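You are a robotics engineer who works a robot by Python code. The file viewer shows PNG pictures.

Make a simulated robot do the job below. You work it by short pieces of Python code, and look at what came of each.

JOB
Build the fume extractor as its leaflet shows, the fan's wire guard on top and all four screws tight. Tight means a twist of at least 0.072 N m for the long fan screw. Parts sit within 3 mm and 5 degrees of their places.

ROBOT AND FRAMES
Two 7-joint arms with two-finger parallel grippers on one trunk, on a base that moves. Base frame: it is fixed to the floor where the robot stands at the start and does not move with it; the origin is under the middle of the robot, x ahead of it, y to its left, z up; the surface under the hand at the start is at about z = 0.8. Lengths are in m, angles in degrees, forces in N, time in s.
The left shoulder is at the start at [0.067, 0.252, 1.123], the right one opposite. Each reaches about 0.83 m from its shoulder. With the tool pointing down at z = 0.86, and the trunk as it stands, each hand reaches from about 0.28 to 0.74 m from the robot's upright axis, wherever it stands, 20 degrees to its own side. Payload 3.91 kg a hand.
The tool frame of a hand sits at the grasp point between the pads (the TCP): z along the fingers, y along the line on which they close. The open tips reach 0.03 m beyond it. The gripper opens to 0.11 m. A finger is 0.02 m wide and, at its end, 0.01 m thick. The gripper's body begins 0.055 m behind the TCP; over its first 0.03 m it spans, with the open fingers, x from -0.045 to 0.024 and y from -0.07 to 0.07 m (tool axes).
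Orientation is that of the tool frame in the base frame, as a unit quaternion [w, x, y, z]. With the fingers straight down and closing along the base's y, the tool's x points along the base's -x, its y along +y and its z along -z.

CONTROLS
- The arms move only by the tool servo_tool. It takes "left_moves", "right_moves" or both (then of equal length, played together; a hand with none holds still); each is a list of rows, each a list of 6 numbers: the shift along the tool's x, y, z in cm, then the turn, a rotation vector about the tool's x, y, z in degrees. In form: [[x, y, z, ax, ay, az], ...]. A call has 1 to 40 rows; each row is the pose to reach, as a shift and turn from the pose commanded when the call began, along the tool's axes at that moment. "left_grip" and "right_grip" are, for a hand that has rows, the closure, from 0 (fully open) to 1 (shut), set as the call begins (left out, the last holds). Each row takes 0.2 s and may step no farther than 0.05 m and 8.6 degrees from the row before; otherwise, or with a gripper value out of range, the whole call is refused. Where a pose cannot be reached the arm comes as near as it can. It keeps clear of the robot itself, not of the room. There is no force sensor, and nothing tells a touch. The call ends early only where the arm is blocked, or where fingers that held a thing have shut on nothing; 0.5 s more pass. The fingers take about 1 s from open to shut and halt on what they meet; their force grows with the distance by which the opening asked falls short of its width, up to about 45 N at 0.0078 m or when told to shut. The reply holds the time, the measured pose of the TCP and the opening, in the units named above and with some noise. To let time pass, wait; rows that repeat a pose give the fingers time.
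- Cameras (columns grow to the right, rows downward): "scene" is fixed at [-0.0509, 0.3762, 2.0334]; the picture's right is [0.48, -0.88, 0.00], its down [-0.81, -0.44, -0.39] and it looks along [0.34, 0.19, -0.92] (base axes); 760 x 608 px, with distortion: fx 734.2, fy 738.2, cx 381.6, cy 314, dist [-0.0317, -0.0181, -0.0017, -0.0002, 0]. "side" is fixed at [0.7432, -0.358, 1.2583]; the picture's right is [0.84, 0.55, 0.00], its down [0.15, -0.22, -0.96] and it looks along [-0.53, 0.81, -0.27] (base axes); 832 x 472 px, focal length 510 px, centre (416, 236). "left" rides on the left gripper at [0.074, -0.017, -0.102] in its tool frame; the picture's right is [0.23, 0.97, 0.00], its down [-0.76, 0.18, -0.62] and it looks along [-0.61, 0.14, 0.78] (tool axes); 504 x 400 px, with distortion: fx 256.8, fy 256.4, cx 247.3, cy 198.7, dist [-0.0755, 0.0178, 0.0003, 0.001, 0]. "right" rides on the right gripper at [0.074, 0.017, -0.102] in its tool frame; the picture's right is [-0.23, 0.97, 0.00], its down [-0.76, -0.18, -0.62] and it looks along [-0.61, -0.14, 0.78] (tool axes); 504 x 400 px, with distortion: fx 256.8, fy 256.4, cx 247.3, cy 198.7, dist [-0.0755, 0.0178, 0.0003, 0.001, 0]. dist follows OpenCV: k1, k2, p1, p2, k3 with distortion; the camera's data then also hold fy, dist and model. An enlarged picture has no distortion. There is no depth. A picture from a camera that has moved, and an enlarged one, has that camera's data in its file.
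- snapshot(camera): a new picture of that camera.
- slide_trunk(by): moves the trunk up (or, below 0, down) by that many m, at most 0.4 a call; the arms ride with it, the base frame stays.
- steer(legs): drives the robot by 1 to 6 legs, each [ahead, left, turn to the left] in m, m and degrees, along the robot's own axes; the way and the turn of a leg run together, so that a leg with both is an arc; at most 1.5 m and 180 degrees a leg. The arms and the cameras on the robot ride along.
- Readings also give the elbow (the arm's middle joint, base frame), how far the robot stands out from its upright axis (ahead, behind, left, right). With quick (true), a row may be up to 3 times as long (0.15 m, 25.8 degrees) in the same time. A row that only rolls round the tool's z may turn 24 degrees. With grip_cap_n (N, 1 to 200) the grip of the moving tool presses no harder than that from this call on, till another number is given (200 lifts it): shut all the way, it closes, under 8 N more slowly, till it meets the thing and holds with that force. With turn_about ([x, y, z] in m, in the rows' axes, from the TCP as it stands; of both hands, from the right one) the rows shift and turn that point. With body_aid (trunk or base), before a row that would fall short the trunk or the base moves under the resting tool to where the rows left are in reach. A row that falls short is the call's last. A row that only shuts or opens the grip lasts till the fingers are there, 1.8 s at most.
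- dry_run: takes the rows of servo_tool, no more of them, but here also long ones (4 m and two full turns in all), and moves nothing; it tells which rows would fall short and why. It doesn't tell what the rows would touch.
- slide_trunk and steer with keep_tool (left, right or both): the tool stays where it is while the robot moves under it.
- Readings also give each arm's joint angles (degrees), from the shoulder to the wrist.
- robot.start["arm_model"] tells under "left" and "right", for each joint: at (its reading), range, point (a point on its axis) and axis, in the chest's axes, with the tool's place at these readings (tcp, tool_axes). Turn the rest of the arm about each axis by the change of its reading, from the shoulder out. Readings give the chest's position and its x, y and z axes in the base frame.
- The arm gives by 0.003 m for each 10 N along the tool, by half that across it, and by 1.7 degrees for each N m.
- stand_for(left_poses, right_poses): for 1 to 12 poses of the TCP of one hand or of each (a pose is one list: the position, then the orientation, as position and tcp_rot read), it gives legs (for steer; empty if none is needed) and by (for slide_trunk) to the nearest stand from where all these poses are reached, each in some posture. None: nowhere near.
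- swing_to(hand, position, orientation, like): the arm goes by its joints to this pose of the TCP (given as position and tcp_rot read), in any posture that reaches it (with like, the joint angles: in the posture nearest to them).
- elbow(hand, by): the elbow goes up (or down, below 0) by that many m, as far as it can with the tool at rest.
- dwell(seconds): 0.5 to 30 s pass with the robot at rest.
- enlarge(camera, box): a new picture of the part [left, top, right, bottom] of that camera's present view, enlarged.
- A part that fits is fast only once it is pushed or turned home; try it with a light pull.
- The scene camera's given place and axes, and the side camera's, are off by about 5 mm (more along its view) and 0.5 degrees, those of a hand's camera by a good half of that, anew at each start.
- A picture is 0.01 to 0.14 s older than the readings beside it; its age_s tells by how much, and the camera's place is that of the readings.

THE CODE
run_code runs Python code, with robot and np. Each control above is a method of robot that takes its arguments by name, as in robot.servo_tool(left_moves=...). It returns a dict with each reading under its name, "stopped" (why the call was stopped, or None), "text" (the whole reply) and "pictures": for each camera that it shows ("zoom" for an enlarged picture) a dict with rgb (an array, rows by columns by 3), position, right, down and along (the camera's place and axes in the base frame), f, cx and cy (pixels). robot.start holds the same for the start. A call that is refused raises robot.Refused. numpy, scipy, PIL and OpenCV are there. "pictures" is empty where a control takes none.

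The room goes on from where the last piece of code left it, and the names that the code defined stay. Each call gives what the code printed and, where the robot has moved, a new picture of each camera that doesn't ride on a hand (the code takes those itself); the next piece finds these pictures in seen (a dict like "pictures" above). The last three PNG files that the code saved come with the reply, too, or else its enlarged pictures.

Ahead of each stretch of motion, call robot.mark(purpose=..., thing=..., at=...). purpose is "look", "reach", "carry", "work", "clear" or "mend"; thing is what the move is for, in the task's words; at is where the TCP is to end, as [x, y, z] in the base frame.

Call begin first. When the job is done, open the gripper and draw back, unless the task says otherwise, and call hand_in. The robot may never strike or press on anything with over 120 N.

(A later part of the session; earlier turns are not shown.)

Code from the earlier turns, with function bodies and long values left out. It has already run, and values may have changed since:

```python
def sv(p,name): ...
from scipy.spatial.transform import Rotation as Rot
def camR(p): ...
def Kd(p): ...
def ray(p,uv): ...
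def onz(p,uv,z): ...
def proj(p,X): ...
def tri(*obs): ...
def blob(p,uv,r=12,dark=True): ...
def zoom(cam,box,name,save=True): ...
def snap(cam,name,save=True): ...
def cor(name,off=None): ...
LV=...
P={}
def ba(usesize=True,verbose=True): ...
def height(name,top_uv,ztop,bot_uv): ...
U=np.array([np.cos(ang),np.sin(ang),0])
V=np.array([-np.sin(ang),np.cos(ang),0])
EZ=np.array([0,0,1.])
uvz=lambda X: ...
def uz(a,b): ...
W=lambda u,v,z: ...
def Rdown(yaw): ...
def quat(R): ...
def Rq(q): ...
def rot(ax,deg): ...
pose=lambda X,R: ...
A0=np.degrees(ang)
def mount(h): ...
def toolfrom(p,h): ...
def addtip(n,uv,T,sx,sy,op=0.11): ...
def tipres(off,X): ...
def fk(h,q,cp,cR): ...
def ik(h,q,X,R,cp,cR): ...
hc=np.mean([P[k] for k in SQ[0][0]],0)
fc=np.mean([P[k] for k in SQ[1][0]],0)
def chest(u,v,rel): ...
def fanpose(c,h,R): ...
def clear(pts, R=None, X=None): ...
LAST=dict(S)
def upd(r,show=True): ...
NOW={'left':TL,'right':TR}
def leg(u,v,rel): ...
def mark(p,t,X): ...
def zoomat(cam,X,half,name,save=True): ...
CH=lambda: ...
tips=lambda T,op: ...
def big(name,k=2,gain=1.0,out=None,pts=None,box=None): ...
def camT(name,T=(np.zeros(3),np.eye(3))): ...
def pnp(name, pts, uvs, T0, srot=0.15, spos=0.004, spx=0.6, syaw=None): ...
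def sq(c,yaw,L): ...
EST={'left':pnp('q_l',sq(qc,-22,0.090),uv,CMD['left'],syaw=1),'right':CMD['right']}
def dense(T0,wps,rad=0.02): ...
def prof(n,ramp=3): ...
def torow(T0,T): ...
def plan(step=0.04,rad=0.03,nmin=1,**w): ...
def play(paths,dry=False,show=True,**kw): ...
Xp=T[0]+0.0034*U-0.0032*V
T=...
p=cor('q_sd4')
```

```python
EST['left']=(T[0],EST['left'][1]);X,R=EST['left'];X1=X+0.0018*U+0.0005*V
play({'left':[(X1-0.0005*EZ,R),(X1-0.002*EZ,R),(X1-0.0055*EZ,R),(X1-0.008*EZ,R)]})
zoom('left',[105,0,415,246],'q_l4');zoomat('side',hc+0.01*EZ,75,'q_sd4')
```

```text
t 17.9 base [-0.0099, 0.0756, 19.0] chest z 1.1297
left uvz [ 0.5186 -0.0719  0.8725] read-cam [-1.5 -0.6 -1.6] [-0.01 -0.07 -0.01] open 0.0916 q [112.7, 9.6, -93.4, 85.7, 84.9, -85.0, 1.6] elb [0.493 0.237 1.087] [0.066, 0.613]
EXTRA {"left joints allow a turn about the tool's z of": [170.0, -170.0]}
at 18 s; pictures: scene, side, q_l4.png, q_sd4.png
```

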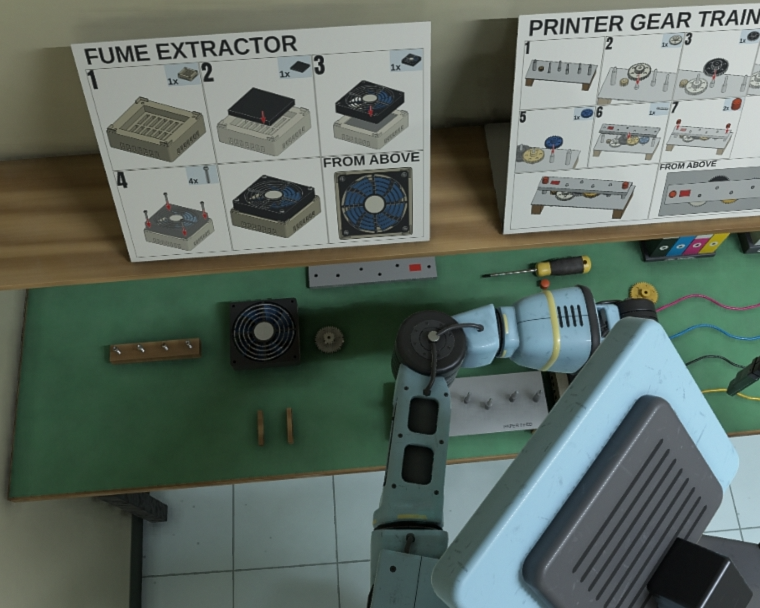

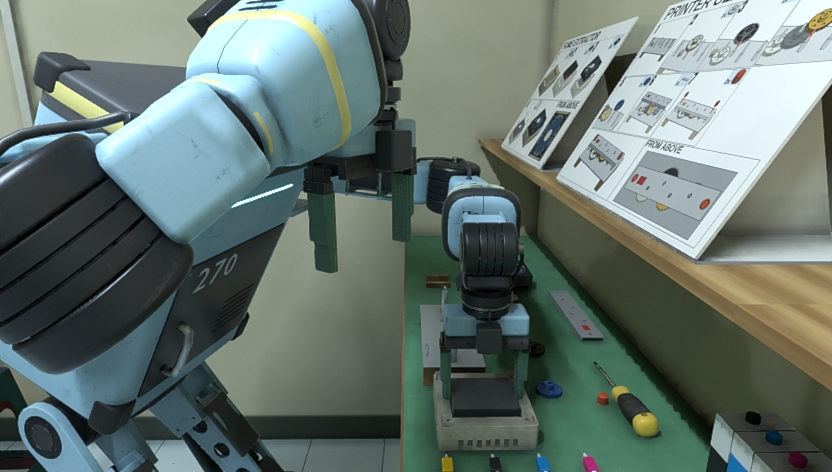

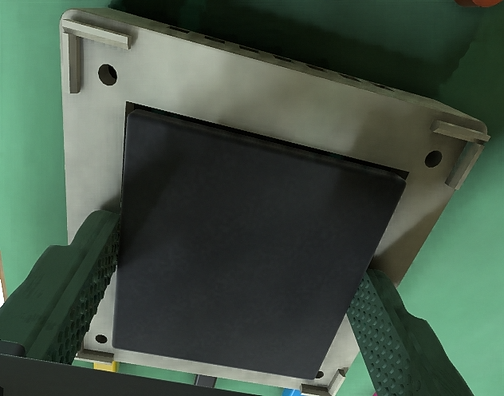

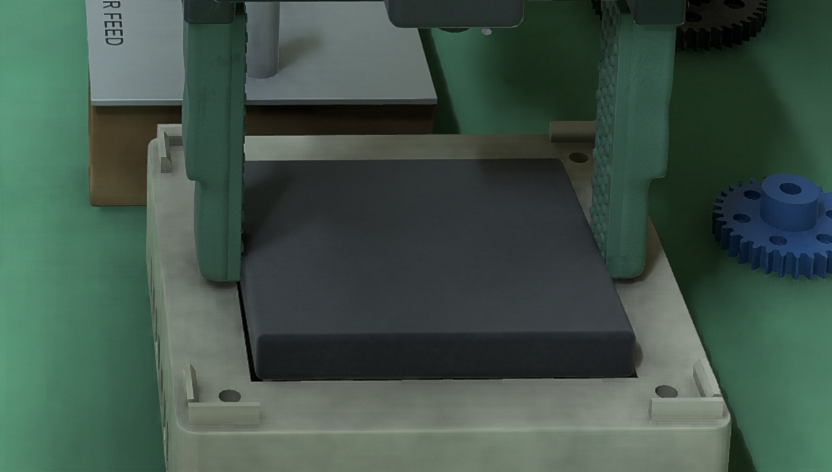

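```python
T=pnp('q_l4',[P[k] for k in['hNL','hFL','kNL','kFL','hNR']],np.array([(108,74.5),(433.5,159),(126,101),(409,172.5),(101.5,339)]),EST['left'],spos=0.01);print(uvz(T[0]))
zoom('left',[165,50,385,150],'a',False);big('a',2,1.8);zoomat('side',(P['kNR']+P['kFR'])/2,42,'b',False);big('b',1,1.5)
```

```text
pnp q_l4 shift [-0.05  0.15  2.38] [-0.13  0.01  0.01] res px [-0.2 -0.2  0.1 -0.6  0.8  0.4 -0.3  0.1 -0.6  0.4]
[ 0.5176 -0.07    0.873 ]
at 18 s; pictures: a.png, b.png
```

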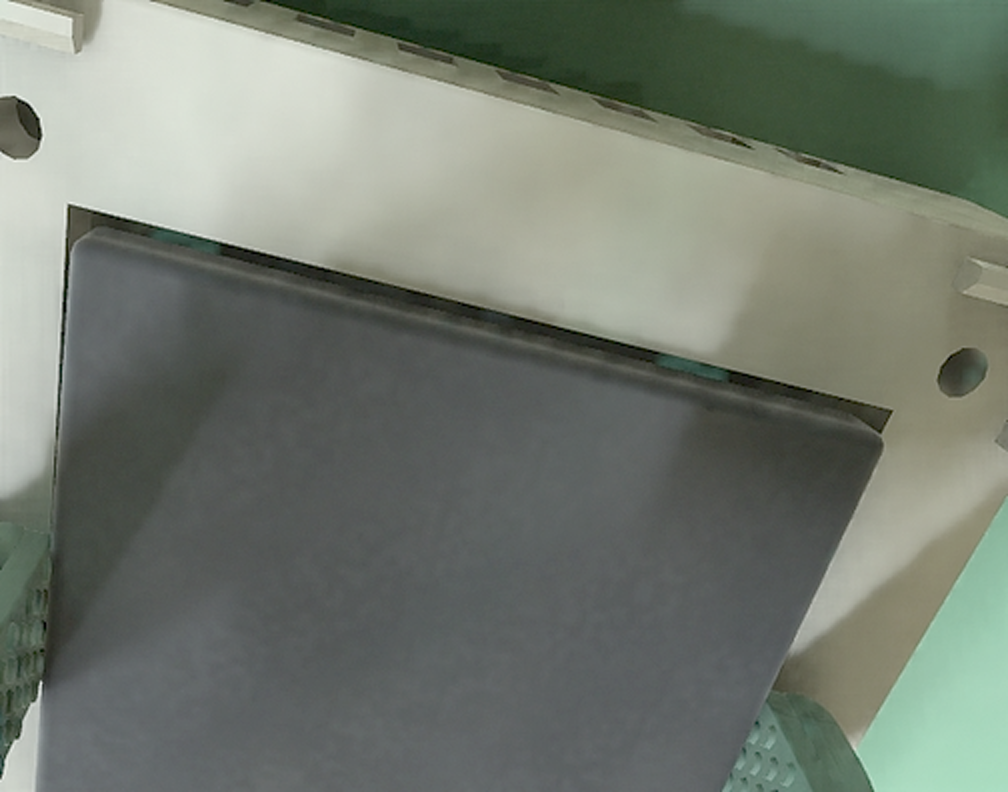

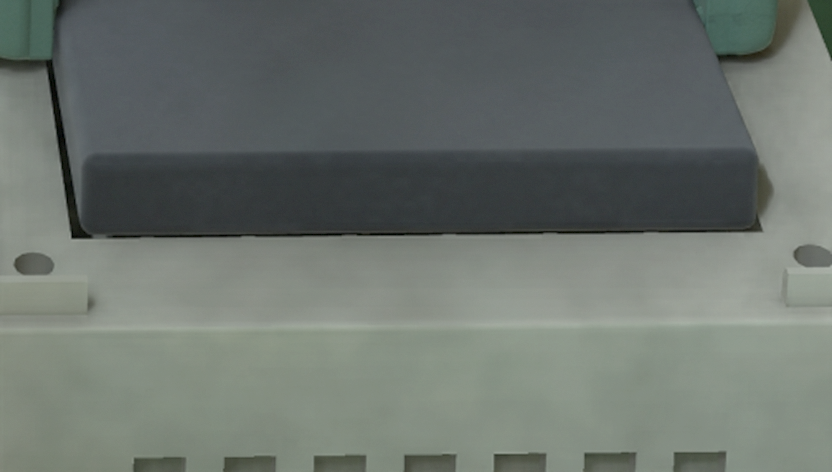

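```python
X,R=EST['left'];X1=X+0.0014*V-0.0004*U
play({'left':[(X+0.0028*EZ,R),(X1+0.003*EZ,R),(X1+0.0018*EZ,R),(X1+0.0003*EZ,R)]})
zoom('left',[105,0,415,246],'q_l4');zoomat('side',hc+0.01*EZ,75,'q_sd4')
```

```text
t 18.9 base [-0.0099, 0.0756, 19.0] chest z 1.1297
left uvz [ 0.5189 -0.0714  0.8703] read-cam [-1.3  0.1 -1.3] [ 0.1  -0.01  0.08] open 0.0909 q [112.6, 9.6, -93.5, 85.8, 84.9, -85.2, 1.7] elb [0.494 0.236 1.086] [0.066, 0.614]
EXTRA {"left joints allow a turn about the tool's z of": [170.0, -170.0]}
at 19 s; pictures: scene, side, q_l4.png, q_sd4.png
```

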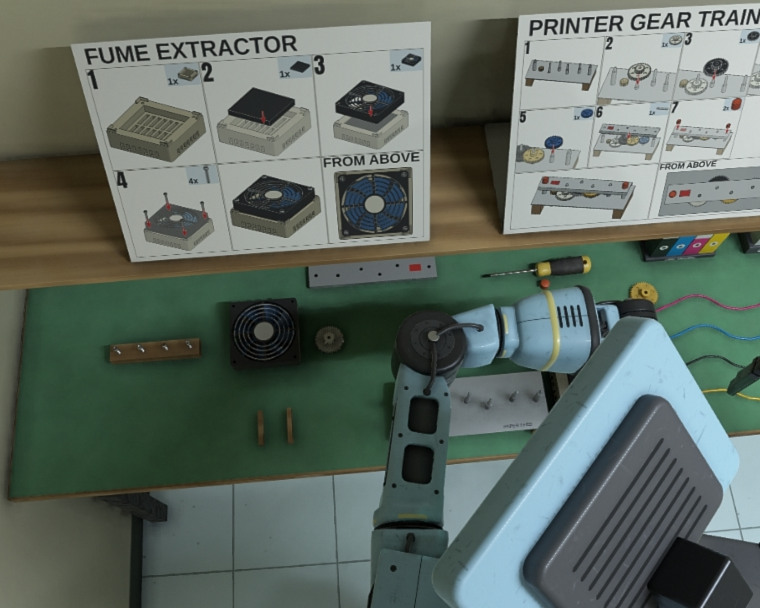

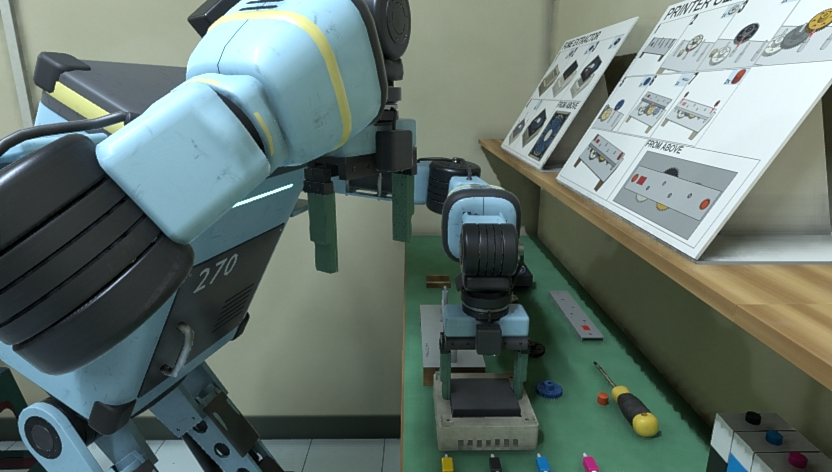

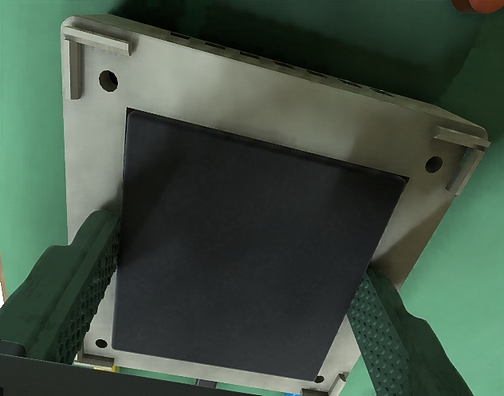

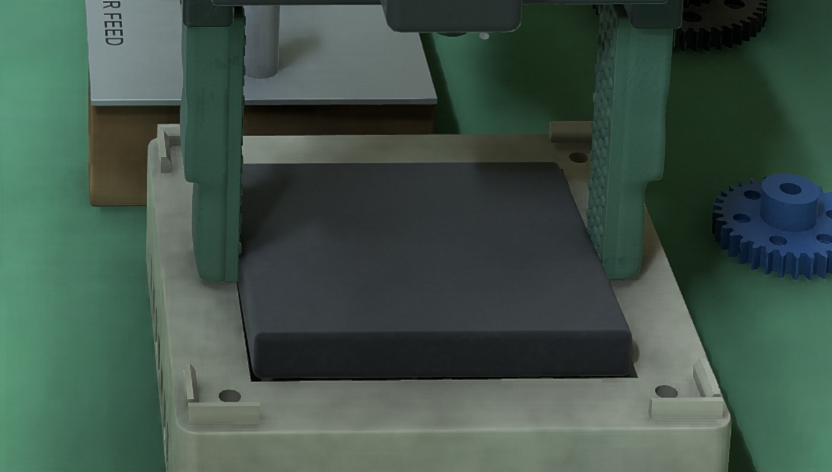

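```python
X,R=EST['left'];mark('clear','filter',X)
play({'left':[(X,R)]},left_grip=0.08)
zoom('left',[105,0,415,246],'q_l4');zoomat('side',hc+0.01*EZ,75,'q_sd4')
```

```text
t 19.4 base [-0.0099, 0.0755, 19.0] chest z 1.1297
left uvz [ 0.5189 -0.0714  0.8703] read-cam [-1.4 -0.  -1.3] [ 0.11 -0.04  0.09] open 0.1013 q [112.6, 9.6, -93.5, 85.7, 84.9, -85.2, 1.6] elb [0.494 0.236 1.087] [0.066, 0.614]
EXTRA {"left joints allow a turn about the tool's z of": [170.0, -170.0]}
at 19 s; pictures: scene, side, q_l4.png, q_sd4.png
```

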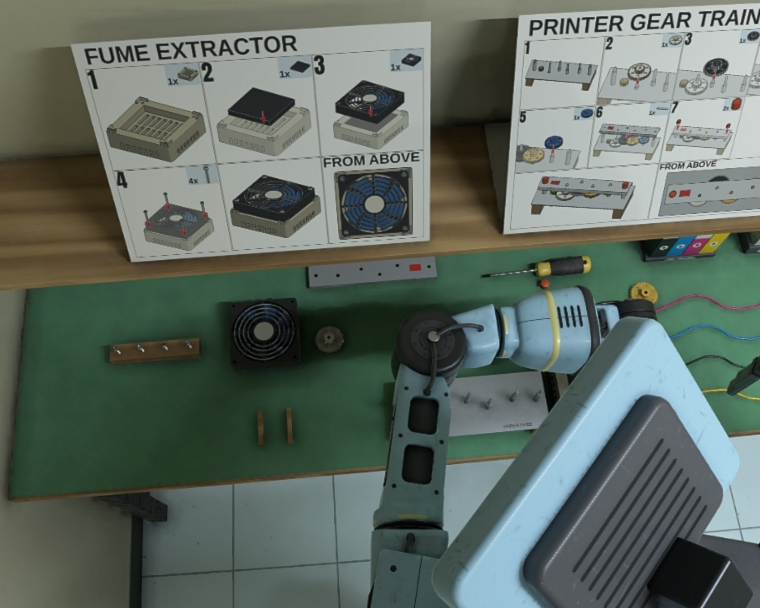

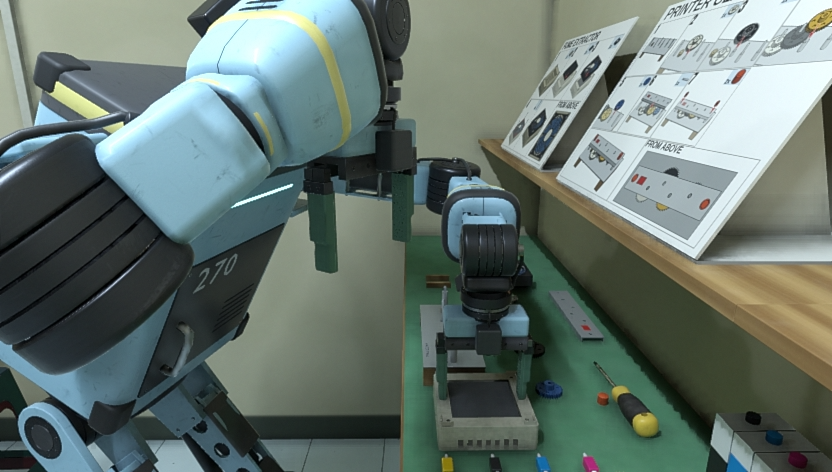

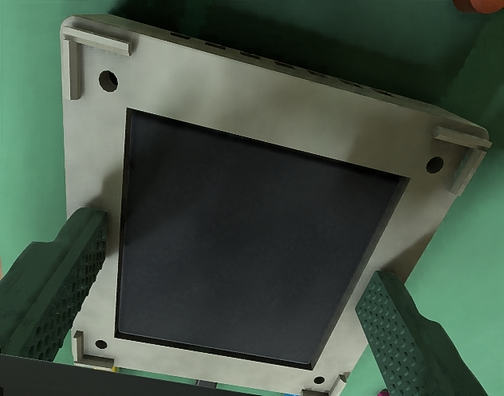

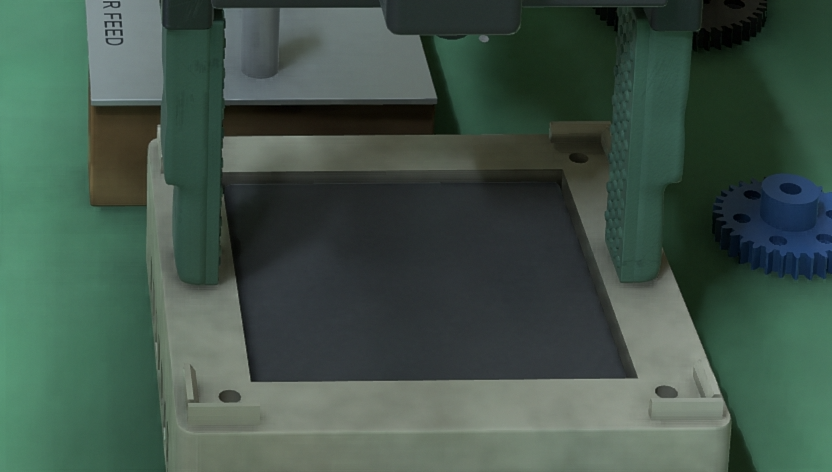

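```python
T=pnp('q_l4',[P[k] for k in['hNL','hFL','kNL','kFL','hNR','hFR','kNR','kFR']],np.array([(108.5,81),(434.5,165),(127,107.5),(410,178),(101.5,344.5),(319,380),(114,337),(310.5,369)]),EST['left'],spos=0.01);print(uvz(T[0]))
p=camT('q_l4',T);Rh=rot(EZ,34.55)
for uv in[(81,98),(130,56),(434,143),(447,189)]: print(Rh.T@(onz(p,uv,0.8399)-hc))
FY=34.2
def fanR(h,yaw):
    Rz=rot(EZ,yaw);u_,v_=Rz[:,0],Rz[:,1]
    return rot(v_,-15)@rot(u_,-12 if h=='left' else 15)@Rdown(yaw-90)
def fanT(h,c,yaw,out=0.):
    # c: middle of the fan's top face; the fingers' inner side edges meet its side
    s=1 if h=='left' else -1;R=fanR(h,yaw)
    return c+rot(EZ,yaw)@[-0.005,s*(0.06+out),-0.0135]-R@np.array([-s*0.01,0,0.03]),R
S2=(0.07,0.29,8)
def base_now(): x,y,hd=LAST['robot x, y, heading'];return np.array([x,y,0]),rot(EZ,hd)
def ride(T,b0,b1): M=b1[1]@b0[1].T;return b1[0]+M@(T[0]-b0[0]),M@T[1]
b2=(W(S2[0],S2[1],0),rot(EZ,A0+S2[2]))
ready={h:ride(fanT(h,fc-0.10*U+0.10*EZ,FY,0.015),b2,base_now()) for h in('left','right')}
for h in ready:
    q,n,pts=ik(h,LAST[h+'_joint angles'],*ready[h],*CH());print(h,uvz(ready[h][0]),q.round(),round(n,4),uvz(pts[3]),uvz(pts[5]),clear(pts))
    for nm,c_,st in(('pick',fc,S2),('lift',fc+0.015*EZ,S2),('place',hc+0.025*EZ,(0.02,0.06,-15))):
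        q,n,pts=ik(h,q,*fanT(h,c_,FY),*chest(*st));print('  ',nm,q.round(),round(n,4),uvz(pts[3]),uvz(pts[5]),clear(pts))
X,R=EST['left']
pa=plan(step=0.045,rad=0.04,left=[(X+0.085*EZ-0.005*U,R),ready['left']],right=[ready['right']]);play(pa,dry=True)
print([round(float(np.linalg.norm((a[0]-b[0])[:2])),3) for a,b in zip(pa['left'],pa['right'])]);print([uvz(a[0]).round(3) for a in pa['left']])
```

```text
pnp q_l4 shift [-0.21  0.02  0.67] [-0.04 -0.1   0.06] res px [-0.2 -0.2 -0.1 -0.6  0.3  0.2 -0.6  0.5 -0.5 -0.5  0.  -0.4  0.1 -0.   1.2  1.1]
[ 0.517  -0.0687  0.8716]
[-0.0603  0.0461  0.    ]
[-0.0468  0.0599  0.    ]
[0.0487 0.0584 0.    ]
[0.061  0.0462 0.    ]
left [0.5757 0.1588 0.9527] [117.  58. -87. 116.  87. -74. -40.] 0.0 [0.431  0.4997 1.1185] [0.5462 0.2137 1.1323] (np.float64(0.037), np.float64(0.35))
   pick [108.  42. -91.  90.  82. -64. -50.] 0.0001 [0.3355 0.7832 1.0756] [0.5859 0.6079 1.0323] (np.float64(0.038), np.float64(0.067))
   lift [109.  42. -90.  91.  83. -65. -50.] 0.0 [0.3353 0.7847 1.0822] [0.586  0.6079 1.0473] (np.float64(0.026), np.float64(0.065))
   place [110.  31. -92. 115.  64. -78.  10.] 0.0 [0.4755 0.3508 1.0787] [0.4566 0.0434 1.0573] (np.float64(0.103), np.float64(0.499))
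right [ 0.5058 -0.0108  0.9519] [ 112.   14.  -82.  106. -111.   85.    6.] 0.0 [ 0.3421 -0.3271  1.0891] [ 0.4431 -0.0381  1.1291] (np.float64(0.14), np.float64(1.177))
   pick [ 104.    9.  -87.   79. -115.   71.  -12.] 0.0001 [0.4965 0.0714 1.0448] [0.5883 0.3657 1.0291] (np.float64(0.037), np.float64(0.779))
   lift [ 105.    9.  -86.   80. -114.   72.  -12.] 0.0 [0.4983 0.0706 1.0523] [0.5883 0.3658 1.0441] (np.float64(0.027), np.float64(0.779))
   place [ 105.   34.  -85.  103. -104.   69.  -38.] 0.0 [ 0.2549 -0.4302  1.0581] [ 0.459  -0.1987  1.0541] (np.float64(0.132), np.float64(1.28))
dry 13 every row is in reach
[0.203, 0.19, 0.168, 0.151, 0.145, 0.148, 0.153, 0.159, 0.165, 0.172, 0.178, 0.182, 0.183]
[array([ 0.517, -0.069,  0.877]), array([ 0.516, -0.069,  0.894]), array([ 0.514, -0.069,  0.921]), array([ 0.515, -0.061,  0.944]), array([ 0.52 , -0.041,  0.955]), array([ 0.528, -0.011,  0.955]), array([0.537, 0.019, 0.955]), array([0.545, 0.05 , 0.954]), array([0.554, 0.08 , 0.954]), array([0.562, 0.11 , 0.953]), array([0.569, 0.137, 0.953]), array([0.574, 0.153, 0.953]), array([0.576, 0.159, 0.953])]
at 19 s; pictures: scene, side
```

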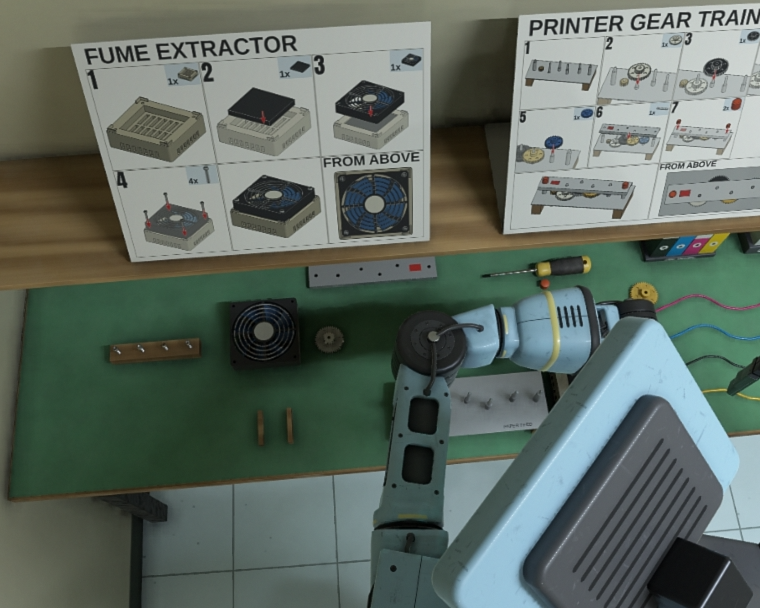

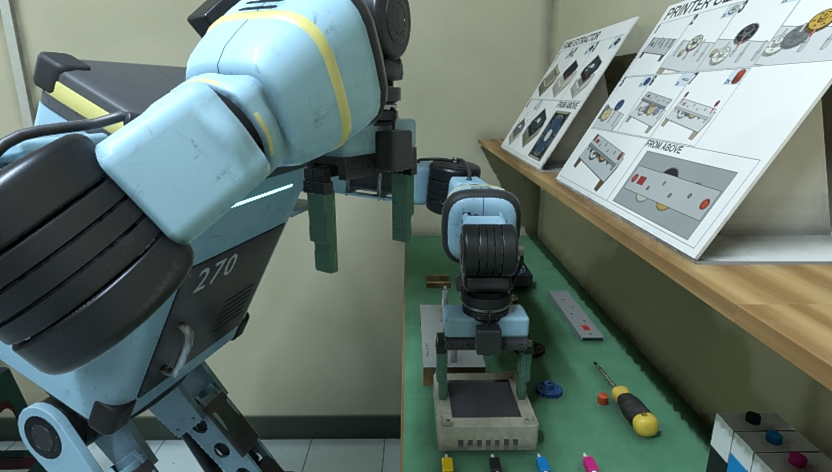

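```python
n=15;aL,LL=dense(EST['left'],[(X+0.085*EZ-0.005*U,R),ready['left']],0.04);aR,LR=dense(EST['right'],[ready['right']])
pa={'left':[aL(a*LL) for a in np.r_[prof(12),1,1,1]],'right':[aR(a**1.35*LR) for a in prof(n)]}
mark('reach','fan',fanT('left',fc,FY)[0])
g=1-0.036/0.11
play(pa,left_grip=g,right_grip=g,grip_cap_n=200)
def drive(u,v,rel):
    b0=base_now();l=leg(u,v,rel);r=upd(robot.steer(legs=[l]));b1=base_now()
    for h in EST: EST[h]=ride(EST[h],b0,b1);print(h,'EST',uvz(EST[h][0]),'rot-read',np.degrees(Rot.from_matrix(EST[h][1]@NOW[h][1].T).as_rotvec()).round(2))
    print('base',uvz(b1[0]),l);return r
drive(*S2)
snap('left','l3');snap('right','r3')
```

```text
t 22.9 base [-0.0099, 0.0755, 19.0] chest z 1.1345
left uvz [0.5748 0.1563 0.9516] read-cam [-0.5  1.8 -1.4] [-0.01 -0.05  0.16] open 0.0361 q [114.3, 57.4, -84.9, 116.2, 85.6, -73.9, -40.2] elb [0.43  0.498 1.115] [0.037, 0.352]
right uvz [ 0.5064 -0.0108  0.9516] read-cam [-0.8  0.8 -0.7] [ 0.08 -0.1  -0.21] open 0.0355 q [118.6, 14.8, -90.2, 106.0, -106.4, 77.0, 8.8] elb [ 0.341 -0.331  1.13 ] [0.141, 1.181]
EXTRA {"left joints allow a turn about the tool's z of": [130.0, -210.0], "right joints allow a turn about the tool's z of": [180.0, -180.0]}
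t 25.8 base [-0.0975, 0.2802, 41.4] chest z 1.1339
left uvz [0.5345 0.5765 0.9514] read-cam [-0.9  2.  -1.5] [0.09 0.05 0.02] open 0.0361 q [114.3, 57.4, -84.9, 116.2, 85.6, -73.9, -40.2] elb [0.267 0.836 1.115] [0.098, 0.014]
right uvz [0.5332 0.396  0.9523] read-cam [1.8 1.5 0.5] [ 0.1   0.02 -0.16] open 0.0355 q [118.6, 14.8, -90.2, 106.1, -106.4, 77.0, 8.7] elb [0.506 0.037 1.129] [0.069, 0.813]
left EST [0.5415 0.5773 0.9527] rot-read [ 0.19  0.2  -0.34]
right EST [0.5415 0.3938 0.9519] rot-read [-0.12 -0.1  -0.83]
base [0.075 0.287 0.   ] [0.02306348532786795, 0.22501996749251635, 22.83152665770689]
at 26 s; pictures: scene, side, l3.png, r3.png
```

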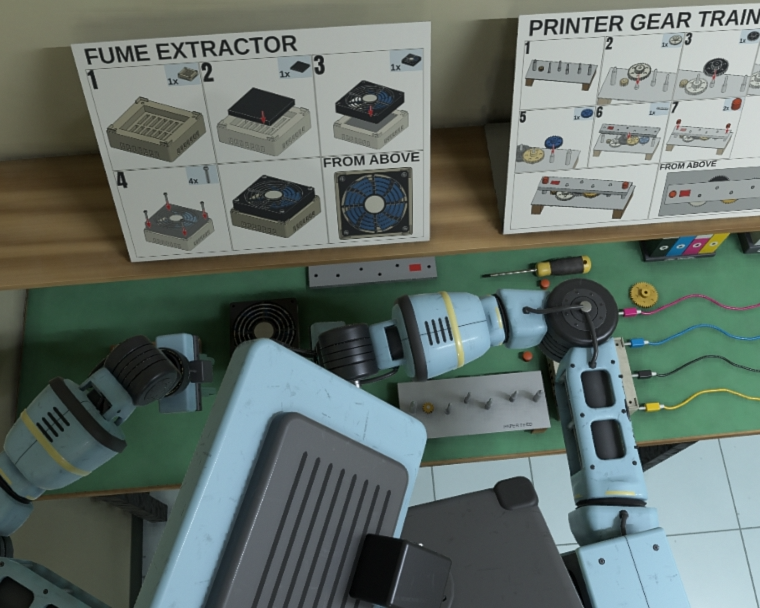

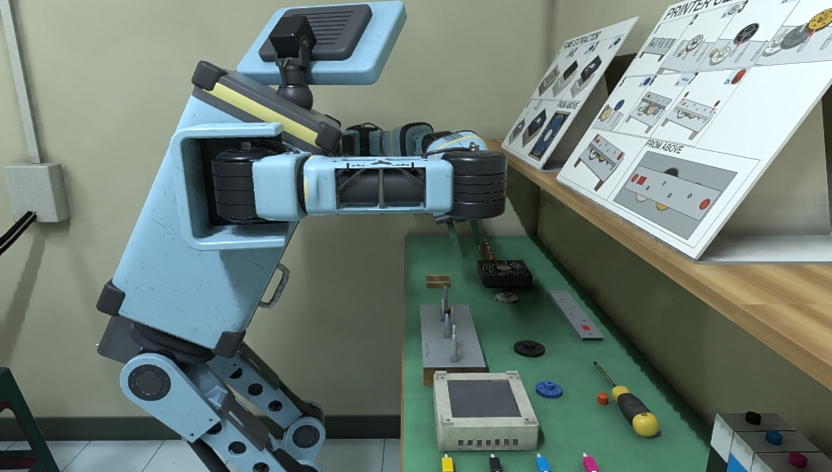

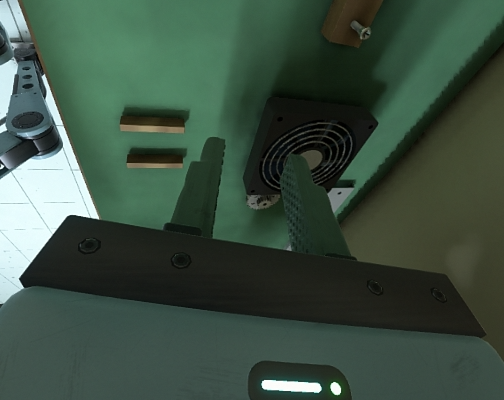

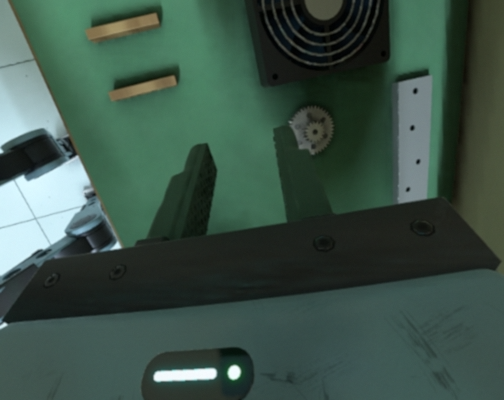

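```python
def meas(h):
    X=(np.array(LAST[h+'_position'])+NOW[h][0])/2;R=Rot.from_matrix([Rq(LAST[h+'_tcp_rot']),NOW[h][1]]).mean().as_matrix();return X,R
for h in EST: EST[h]=meas(h)
zoom('left',[235,85,390,208],'a',False);big('a',2,1.8,pts=proj(camT('a',EST['left']),[P[k] for k in LV[1]]))
zoom('right',[250,10,450,169],'b',False);big('b',2,1.8,pts=proj(camT('b',EST['right']),[P[k] for k in LV[1]+['gw','p1','p2','p3']]))
```

```text
at 26 s; pictures: a.png, b.png
```

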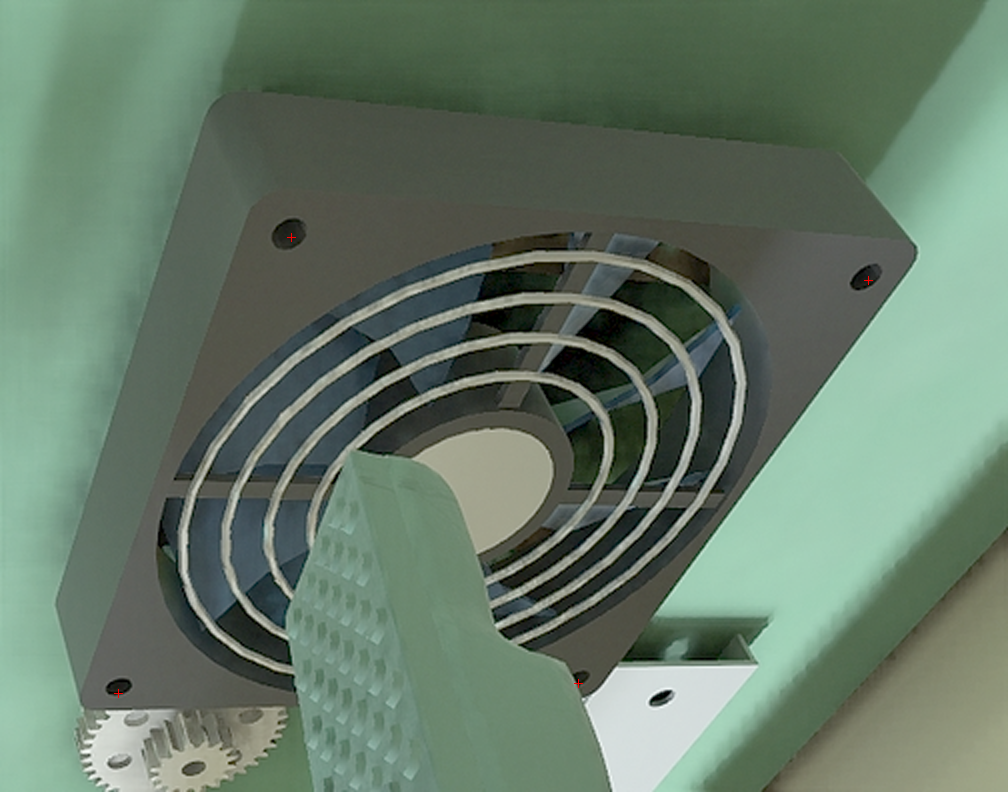

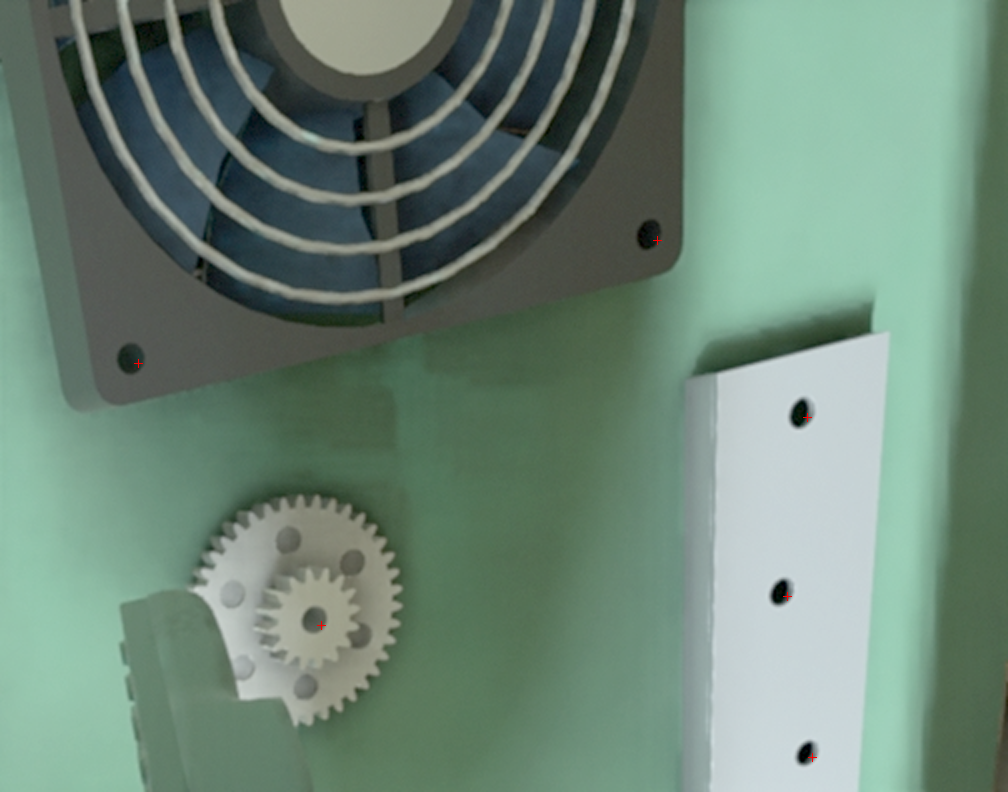

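```python
Tl=pnp('a',[P[k] for k in['fNL','fFL','fNR','gw','p1']],np.array([(289,233.5),(866,277),(118.5,686.5),(194,768),(662,697.5)])/2,EST['left'],srot=0.1)
Tr=pnp('b',[P[k] for k in['fNR','fFR','gw','p1','p2','p3']],np.array([(131,358.5),(649,234),(314,620),(802,412),(782,591.5),(807.5,753)])/2,EST['right'],srot=0.1)
EST['left'],EST['right']=Tl,Tr
pa=plan(step=0.028,rad=0.04,**{h:[fanT(h,fc-0.05*U+0.018*EZ,FY,0.009),fanT(h,fc,FY,0.005)] for h in EST});play(pa,dry=True)
for h in pa:
    q=LAST[h+'_joint angles'];o=[]
    for T in pa[h]: q,n,pts=ik(h,q,*T,*CH());o.append(float(clear(pts)[0]))
    print(h,o)
play({h:pa[h]+[fanT(h,fc,FY,-0.004)] for h in pa},dry=True)
```

```text
pnp a shift [-0.4   0.31  1.74] [-0.09  0.07 -0.08] res px [ 0.5 -0.1 -0.1 -0.3  0.   0.4 -0.2  0.4 -0.5 -0.3]
pnp b shift [ 1.64 -0.32  0.75] [-0.    0.03 -0.06] res px [-0.4 -0.4  0.4  0.3  0.4  0.2 -0.2  0.3 -0.1 -0.2 -0.2 -0.2]
dry 9 every row is in reach
left [0.094, 0.087, 0.077, 0.068, 0.061, 0.053, 0.044, 0.039, 0.038]
right [0.069, 0.069, 0.062, 0.056, 0.051, 0.045, 0.037, 0.032, 0.031]
dry 10 every row is in reach
at 26 s; pictures: scene, side
```

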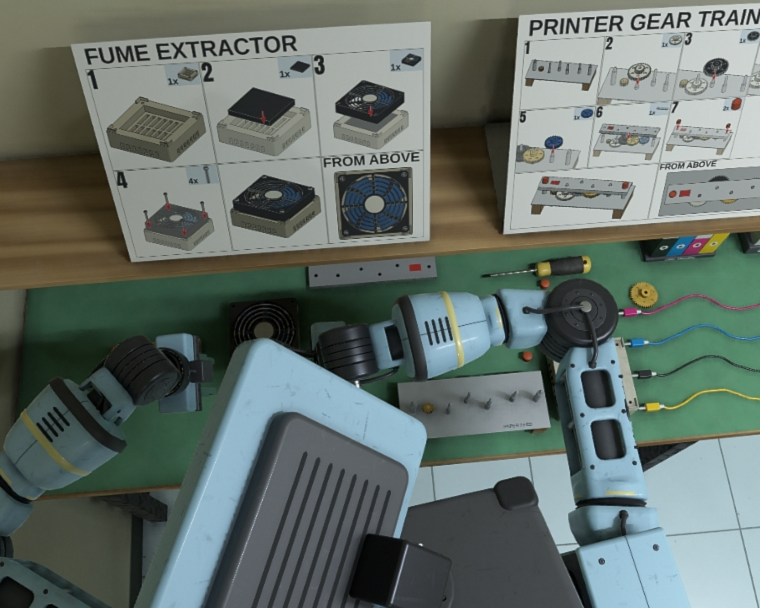

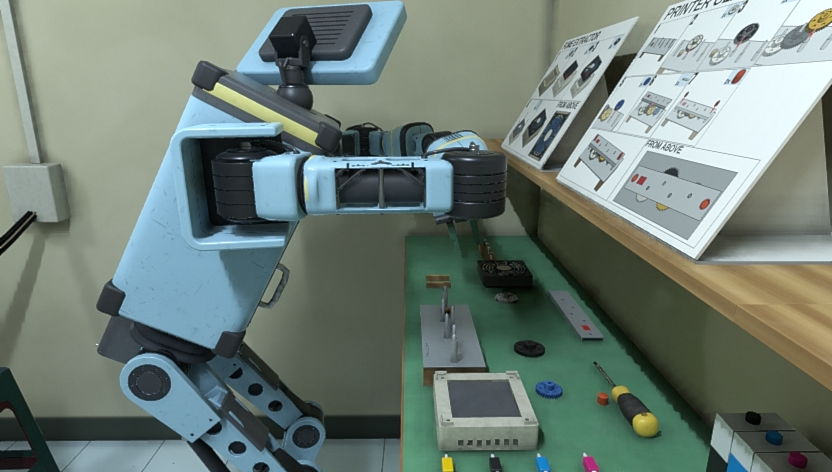

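```python
play(pa)
def fanpics(c=None,yaw=None):
    pts=[P[k] for k in LV[1]] if c is None else sq(c,yaw,0.105)
    zoom('left',[85,45,445,331],'a',False);big('a',2,1.8,pts=proj(camT('a',EST['left']),pts))
    zoom('right',[30,0,430,317],'b',False);big('b',2,1.8,pts=proj(camT('b',EST['right']),pts))
fanpics();zoomat('side',fc,60,'c')
```

```text
t 27.9 base [-0.0976, 0.2803, 41.4] chest z 1.1343
left uvz [0.6342 0.5732 0.8516] read-cam [-0.4  1.  -1.5] [-0.01  0.1  -0.12] open 0.0361 q [105.4, 42.6, -88.1, 89.5, 81.2, -64.2, -52.2] elb [0.33  0.783 1.069] [0.041, 0.067]
right uvz [0.6354 0.4094 0.8494] read-cam [-0.9  0.5  0.9] [-0.09 -0.02  0.05] open 0.0355 q [108.7, 9.7, -94.5, 80.2, -110.2, 64.9, -9.7] elb [0.502 0.066 1.07 ] [0.034, 0.784]
EXTRA {"left joints allow a turn about the tool's z of": [120.0, -220.0], "right joints allow a turn about the tool's z of": [210.0, -160.0]}
at 28 s; pictures: scene, side, a.png, b.png, c.png
```

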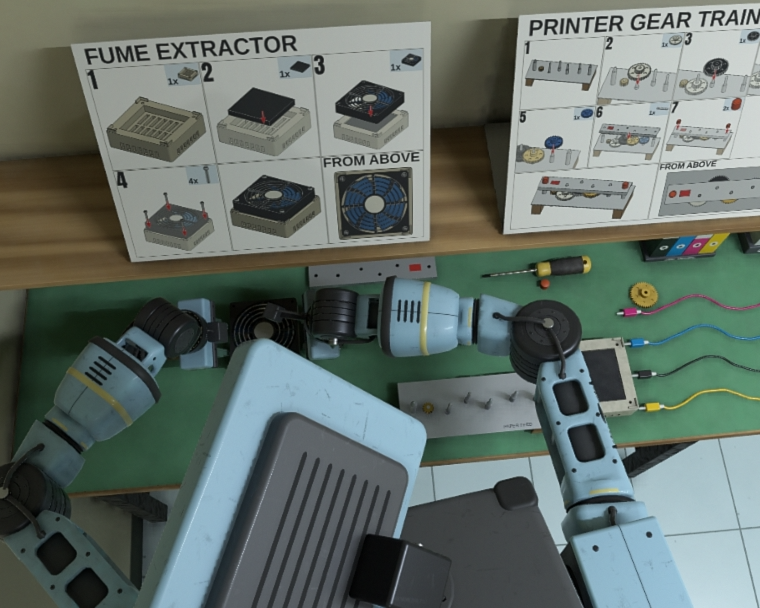

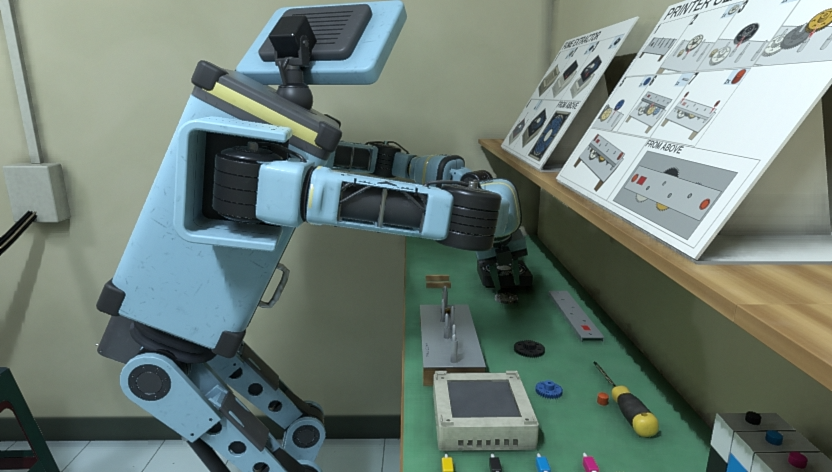

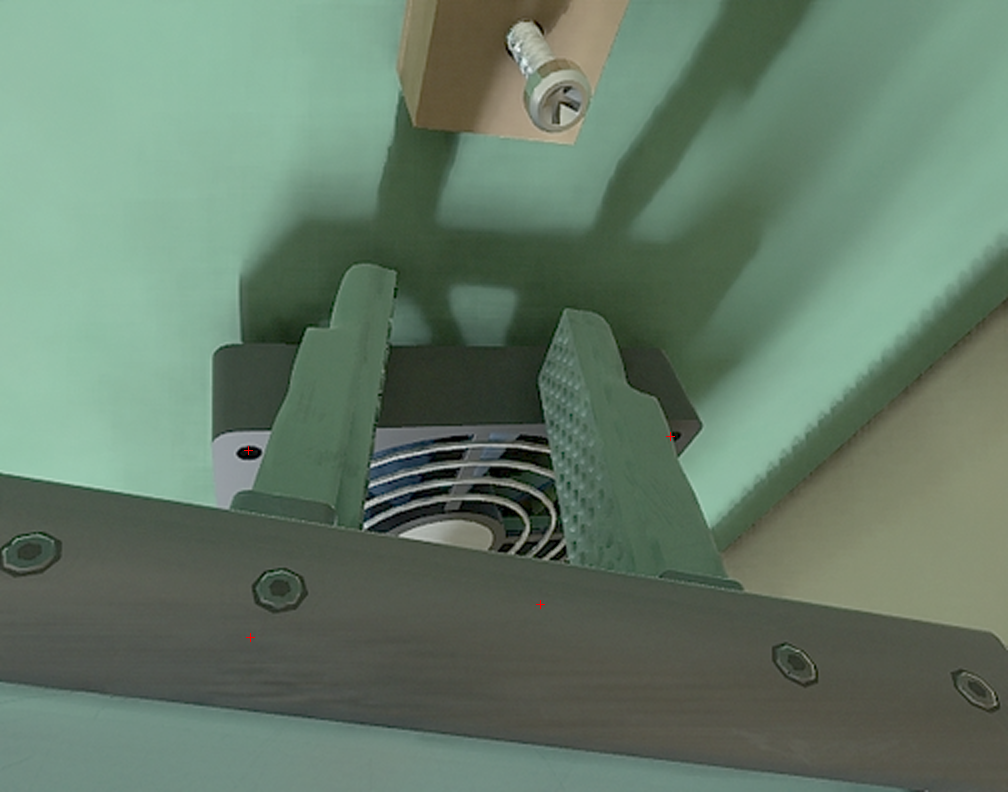

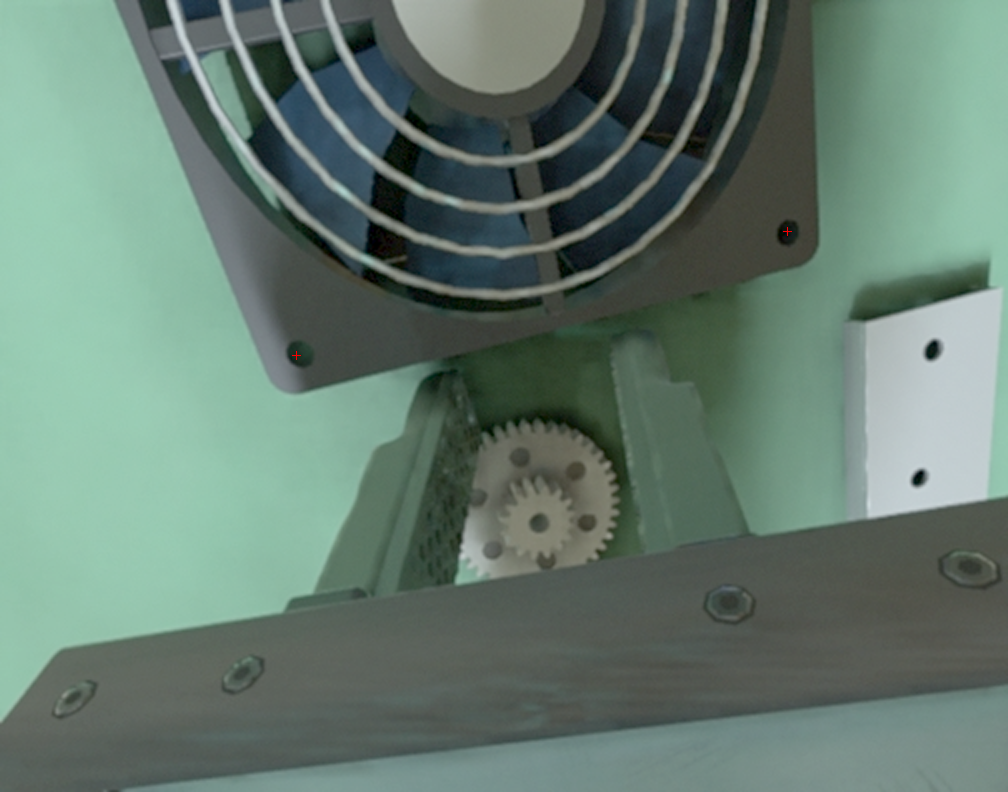

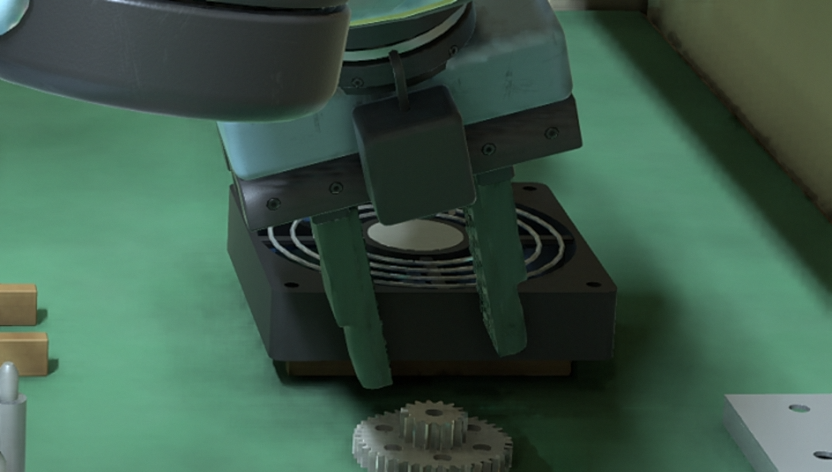

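```python
SQZ=-0.0035
mark('carry','fan',fanT('left',hc+0.025*EZ,34.55)[0])
seq=[(0,0.002),(0,-0.001),(0,SQZ),(0.002,SQZ),(0.007,SQZ),(0.012,SQZ),(0.015,SQZ)]
play({h:[fanT(h,fc+z*EZ,FY,o) for z,o in seq] for h in EST})
for h in EST: print(h,uvz(meas(h)[0]-EST[h][0])*1000)
fanpics(fc+0.015*EZ,FY);zoomat('side',fc,60,'c')
```

```text
t 29.8 base [-0.0976, 0.2803, 41.4] chest z 1.1343
left uvz [0.6344 0.5683 0.8651] read-cam [-1.4 -0.2  0.6] [ 0.03 -0.14  0.07] open 0.0361 q [106.7, 42.2, -87.6, 90.5, 80.9, -66.5, -50.5] elb [0.333 0.782 1.075] [0.029, 0.068]
right uvz [0.6351 0.4173 0.8646] read-cam [ 0.3  0.3 -0.3] [-0.01 -0.06 -0.1 ] open 0.0355 q [110.1, 8.3, -93.8, 79.0, -109.0, 67.0, -9.9] elb [0.502 0.075 1.079] [0.024, 0.775]
EXTRA {"left joints allow a turn about the tool's z of": [120.0, -220.0], "right joints allow a turn about the tool's z of": [210.0, -160.0]}
left [-0.5789  3.3679 -2.3197]
right [-0.2123 -1.4064 -2.4515]
at 30 s; pictures: scene, side, a.png, b.png, c.png
```

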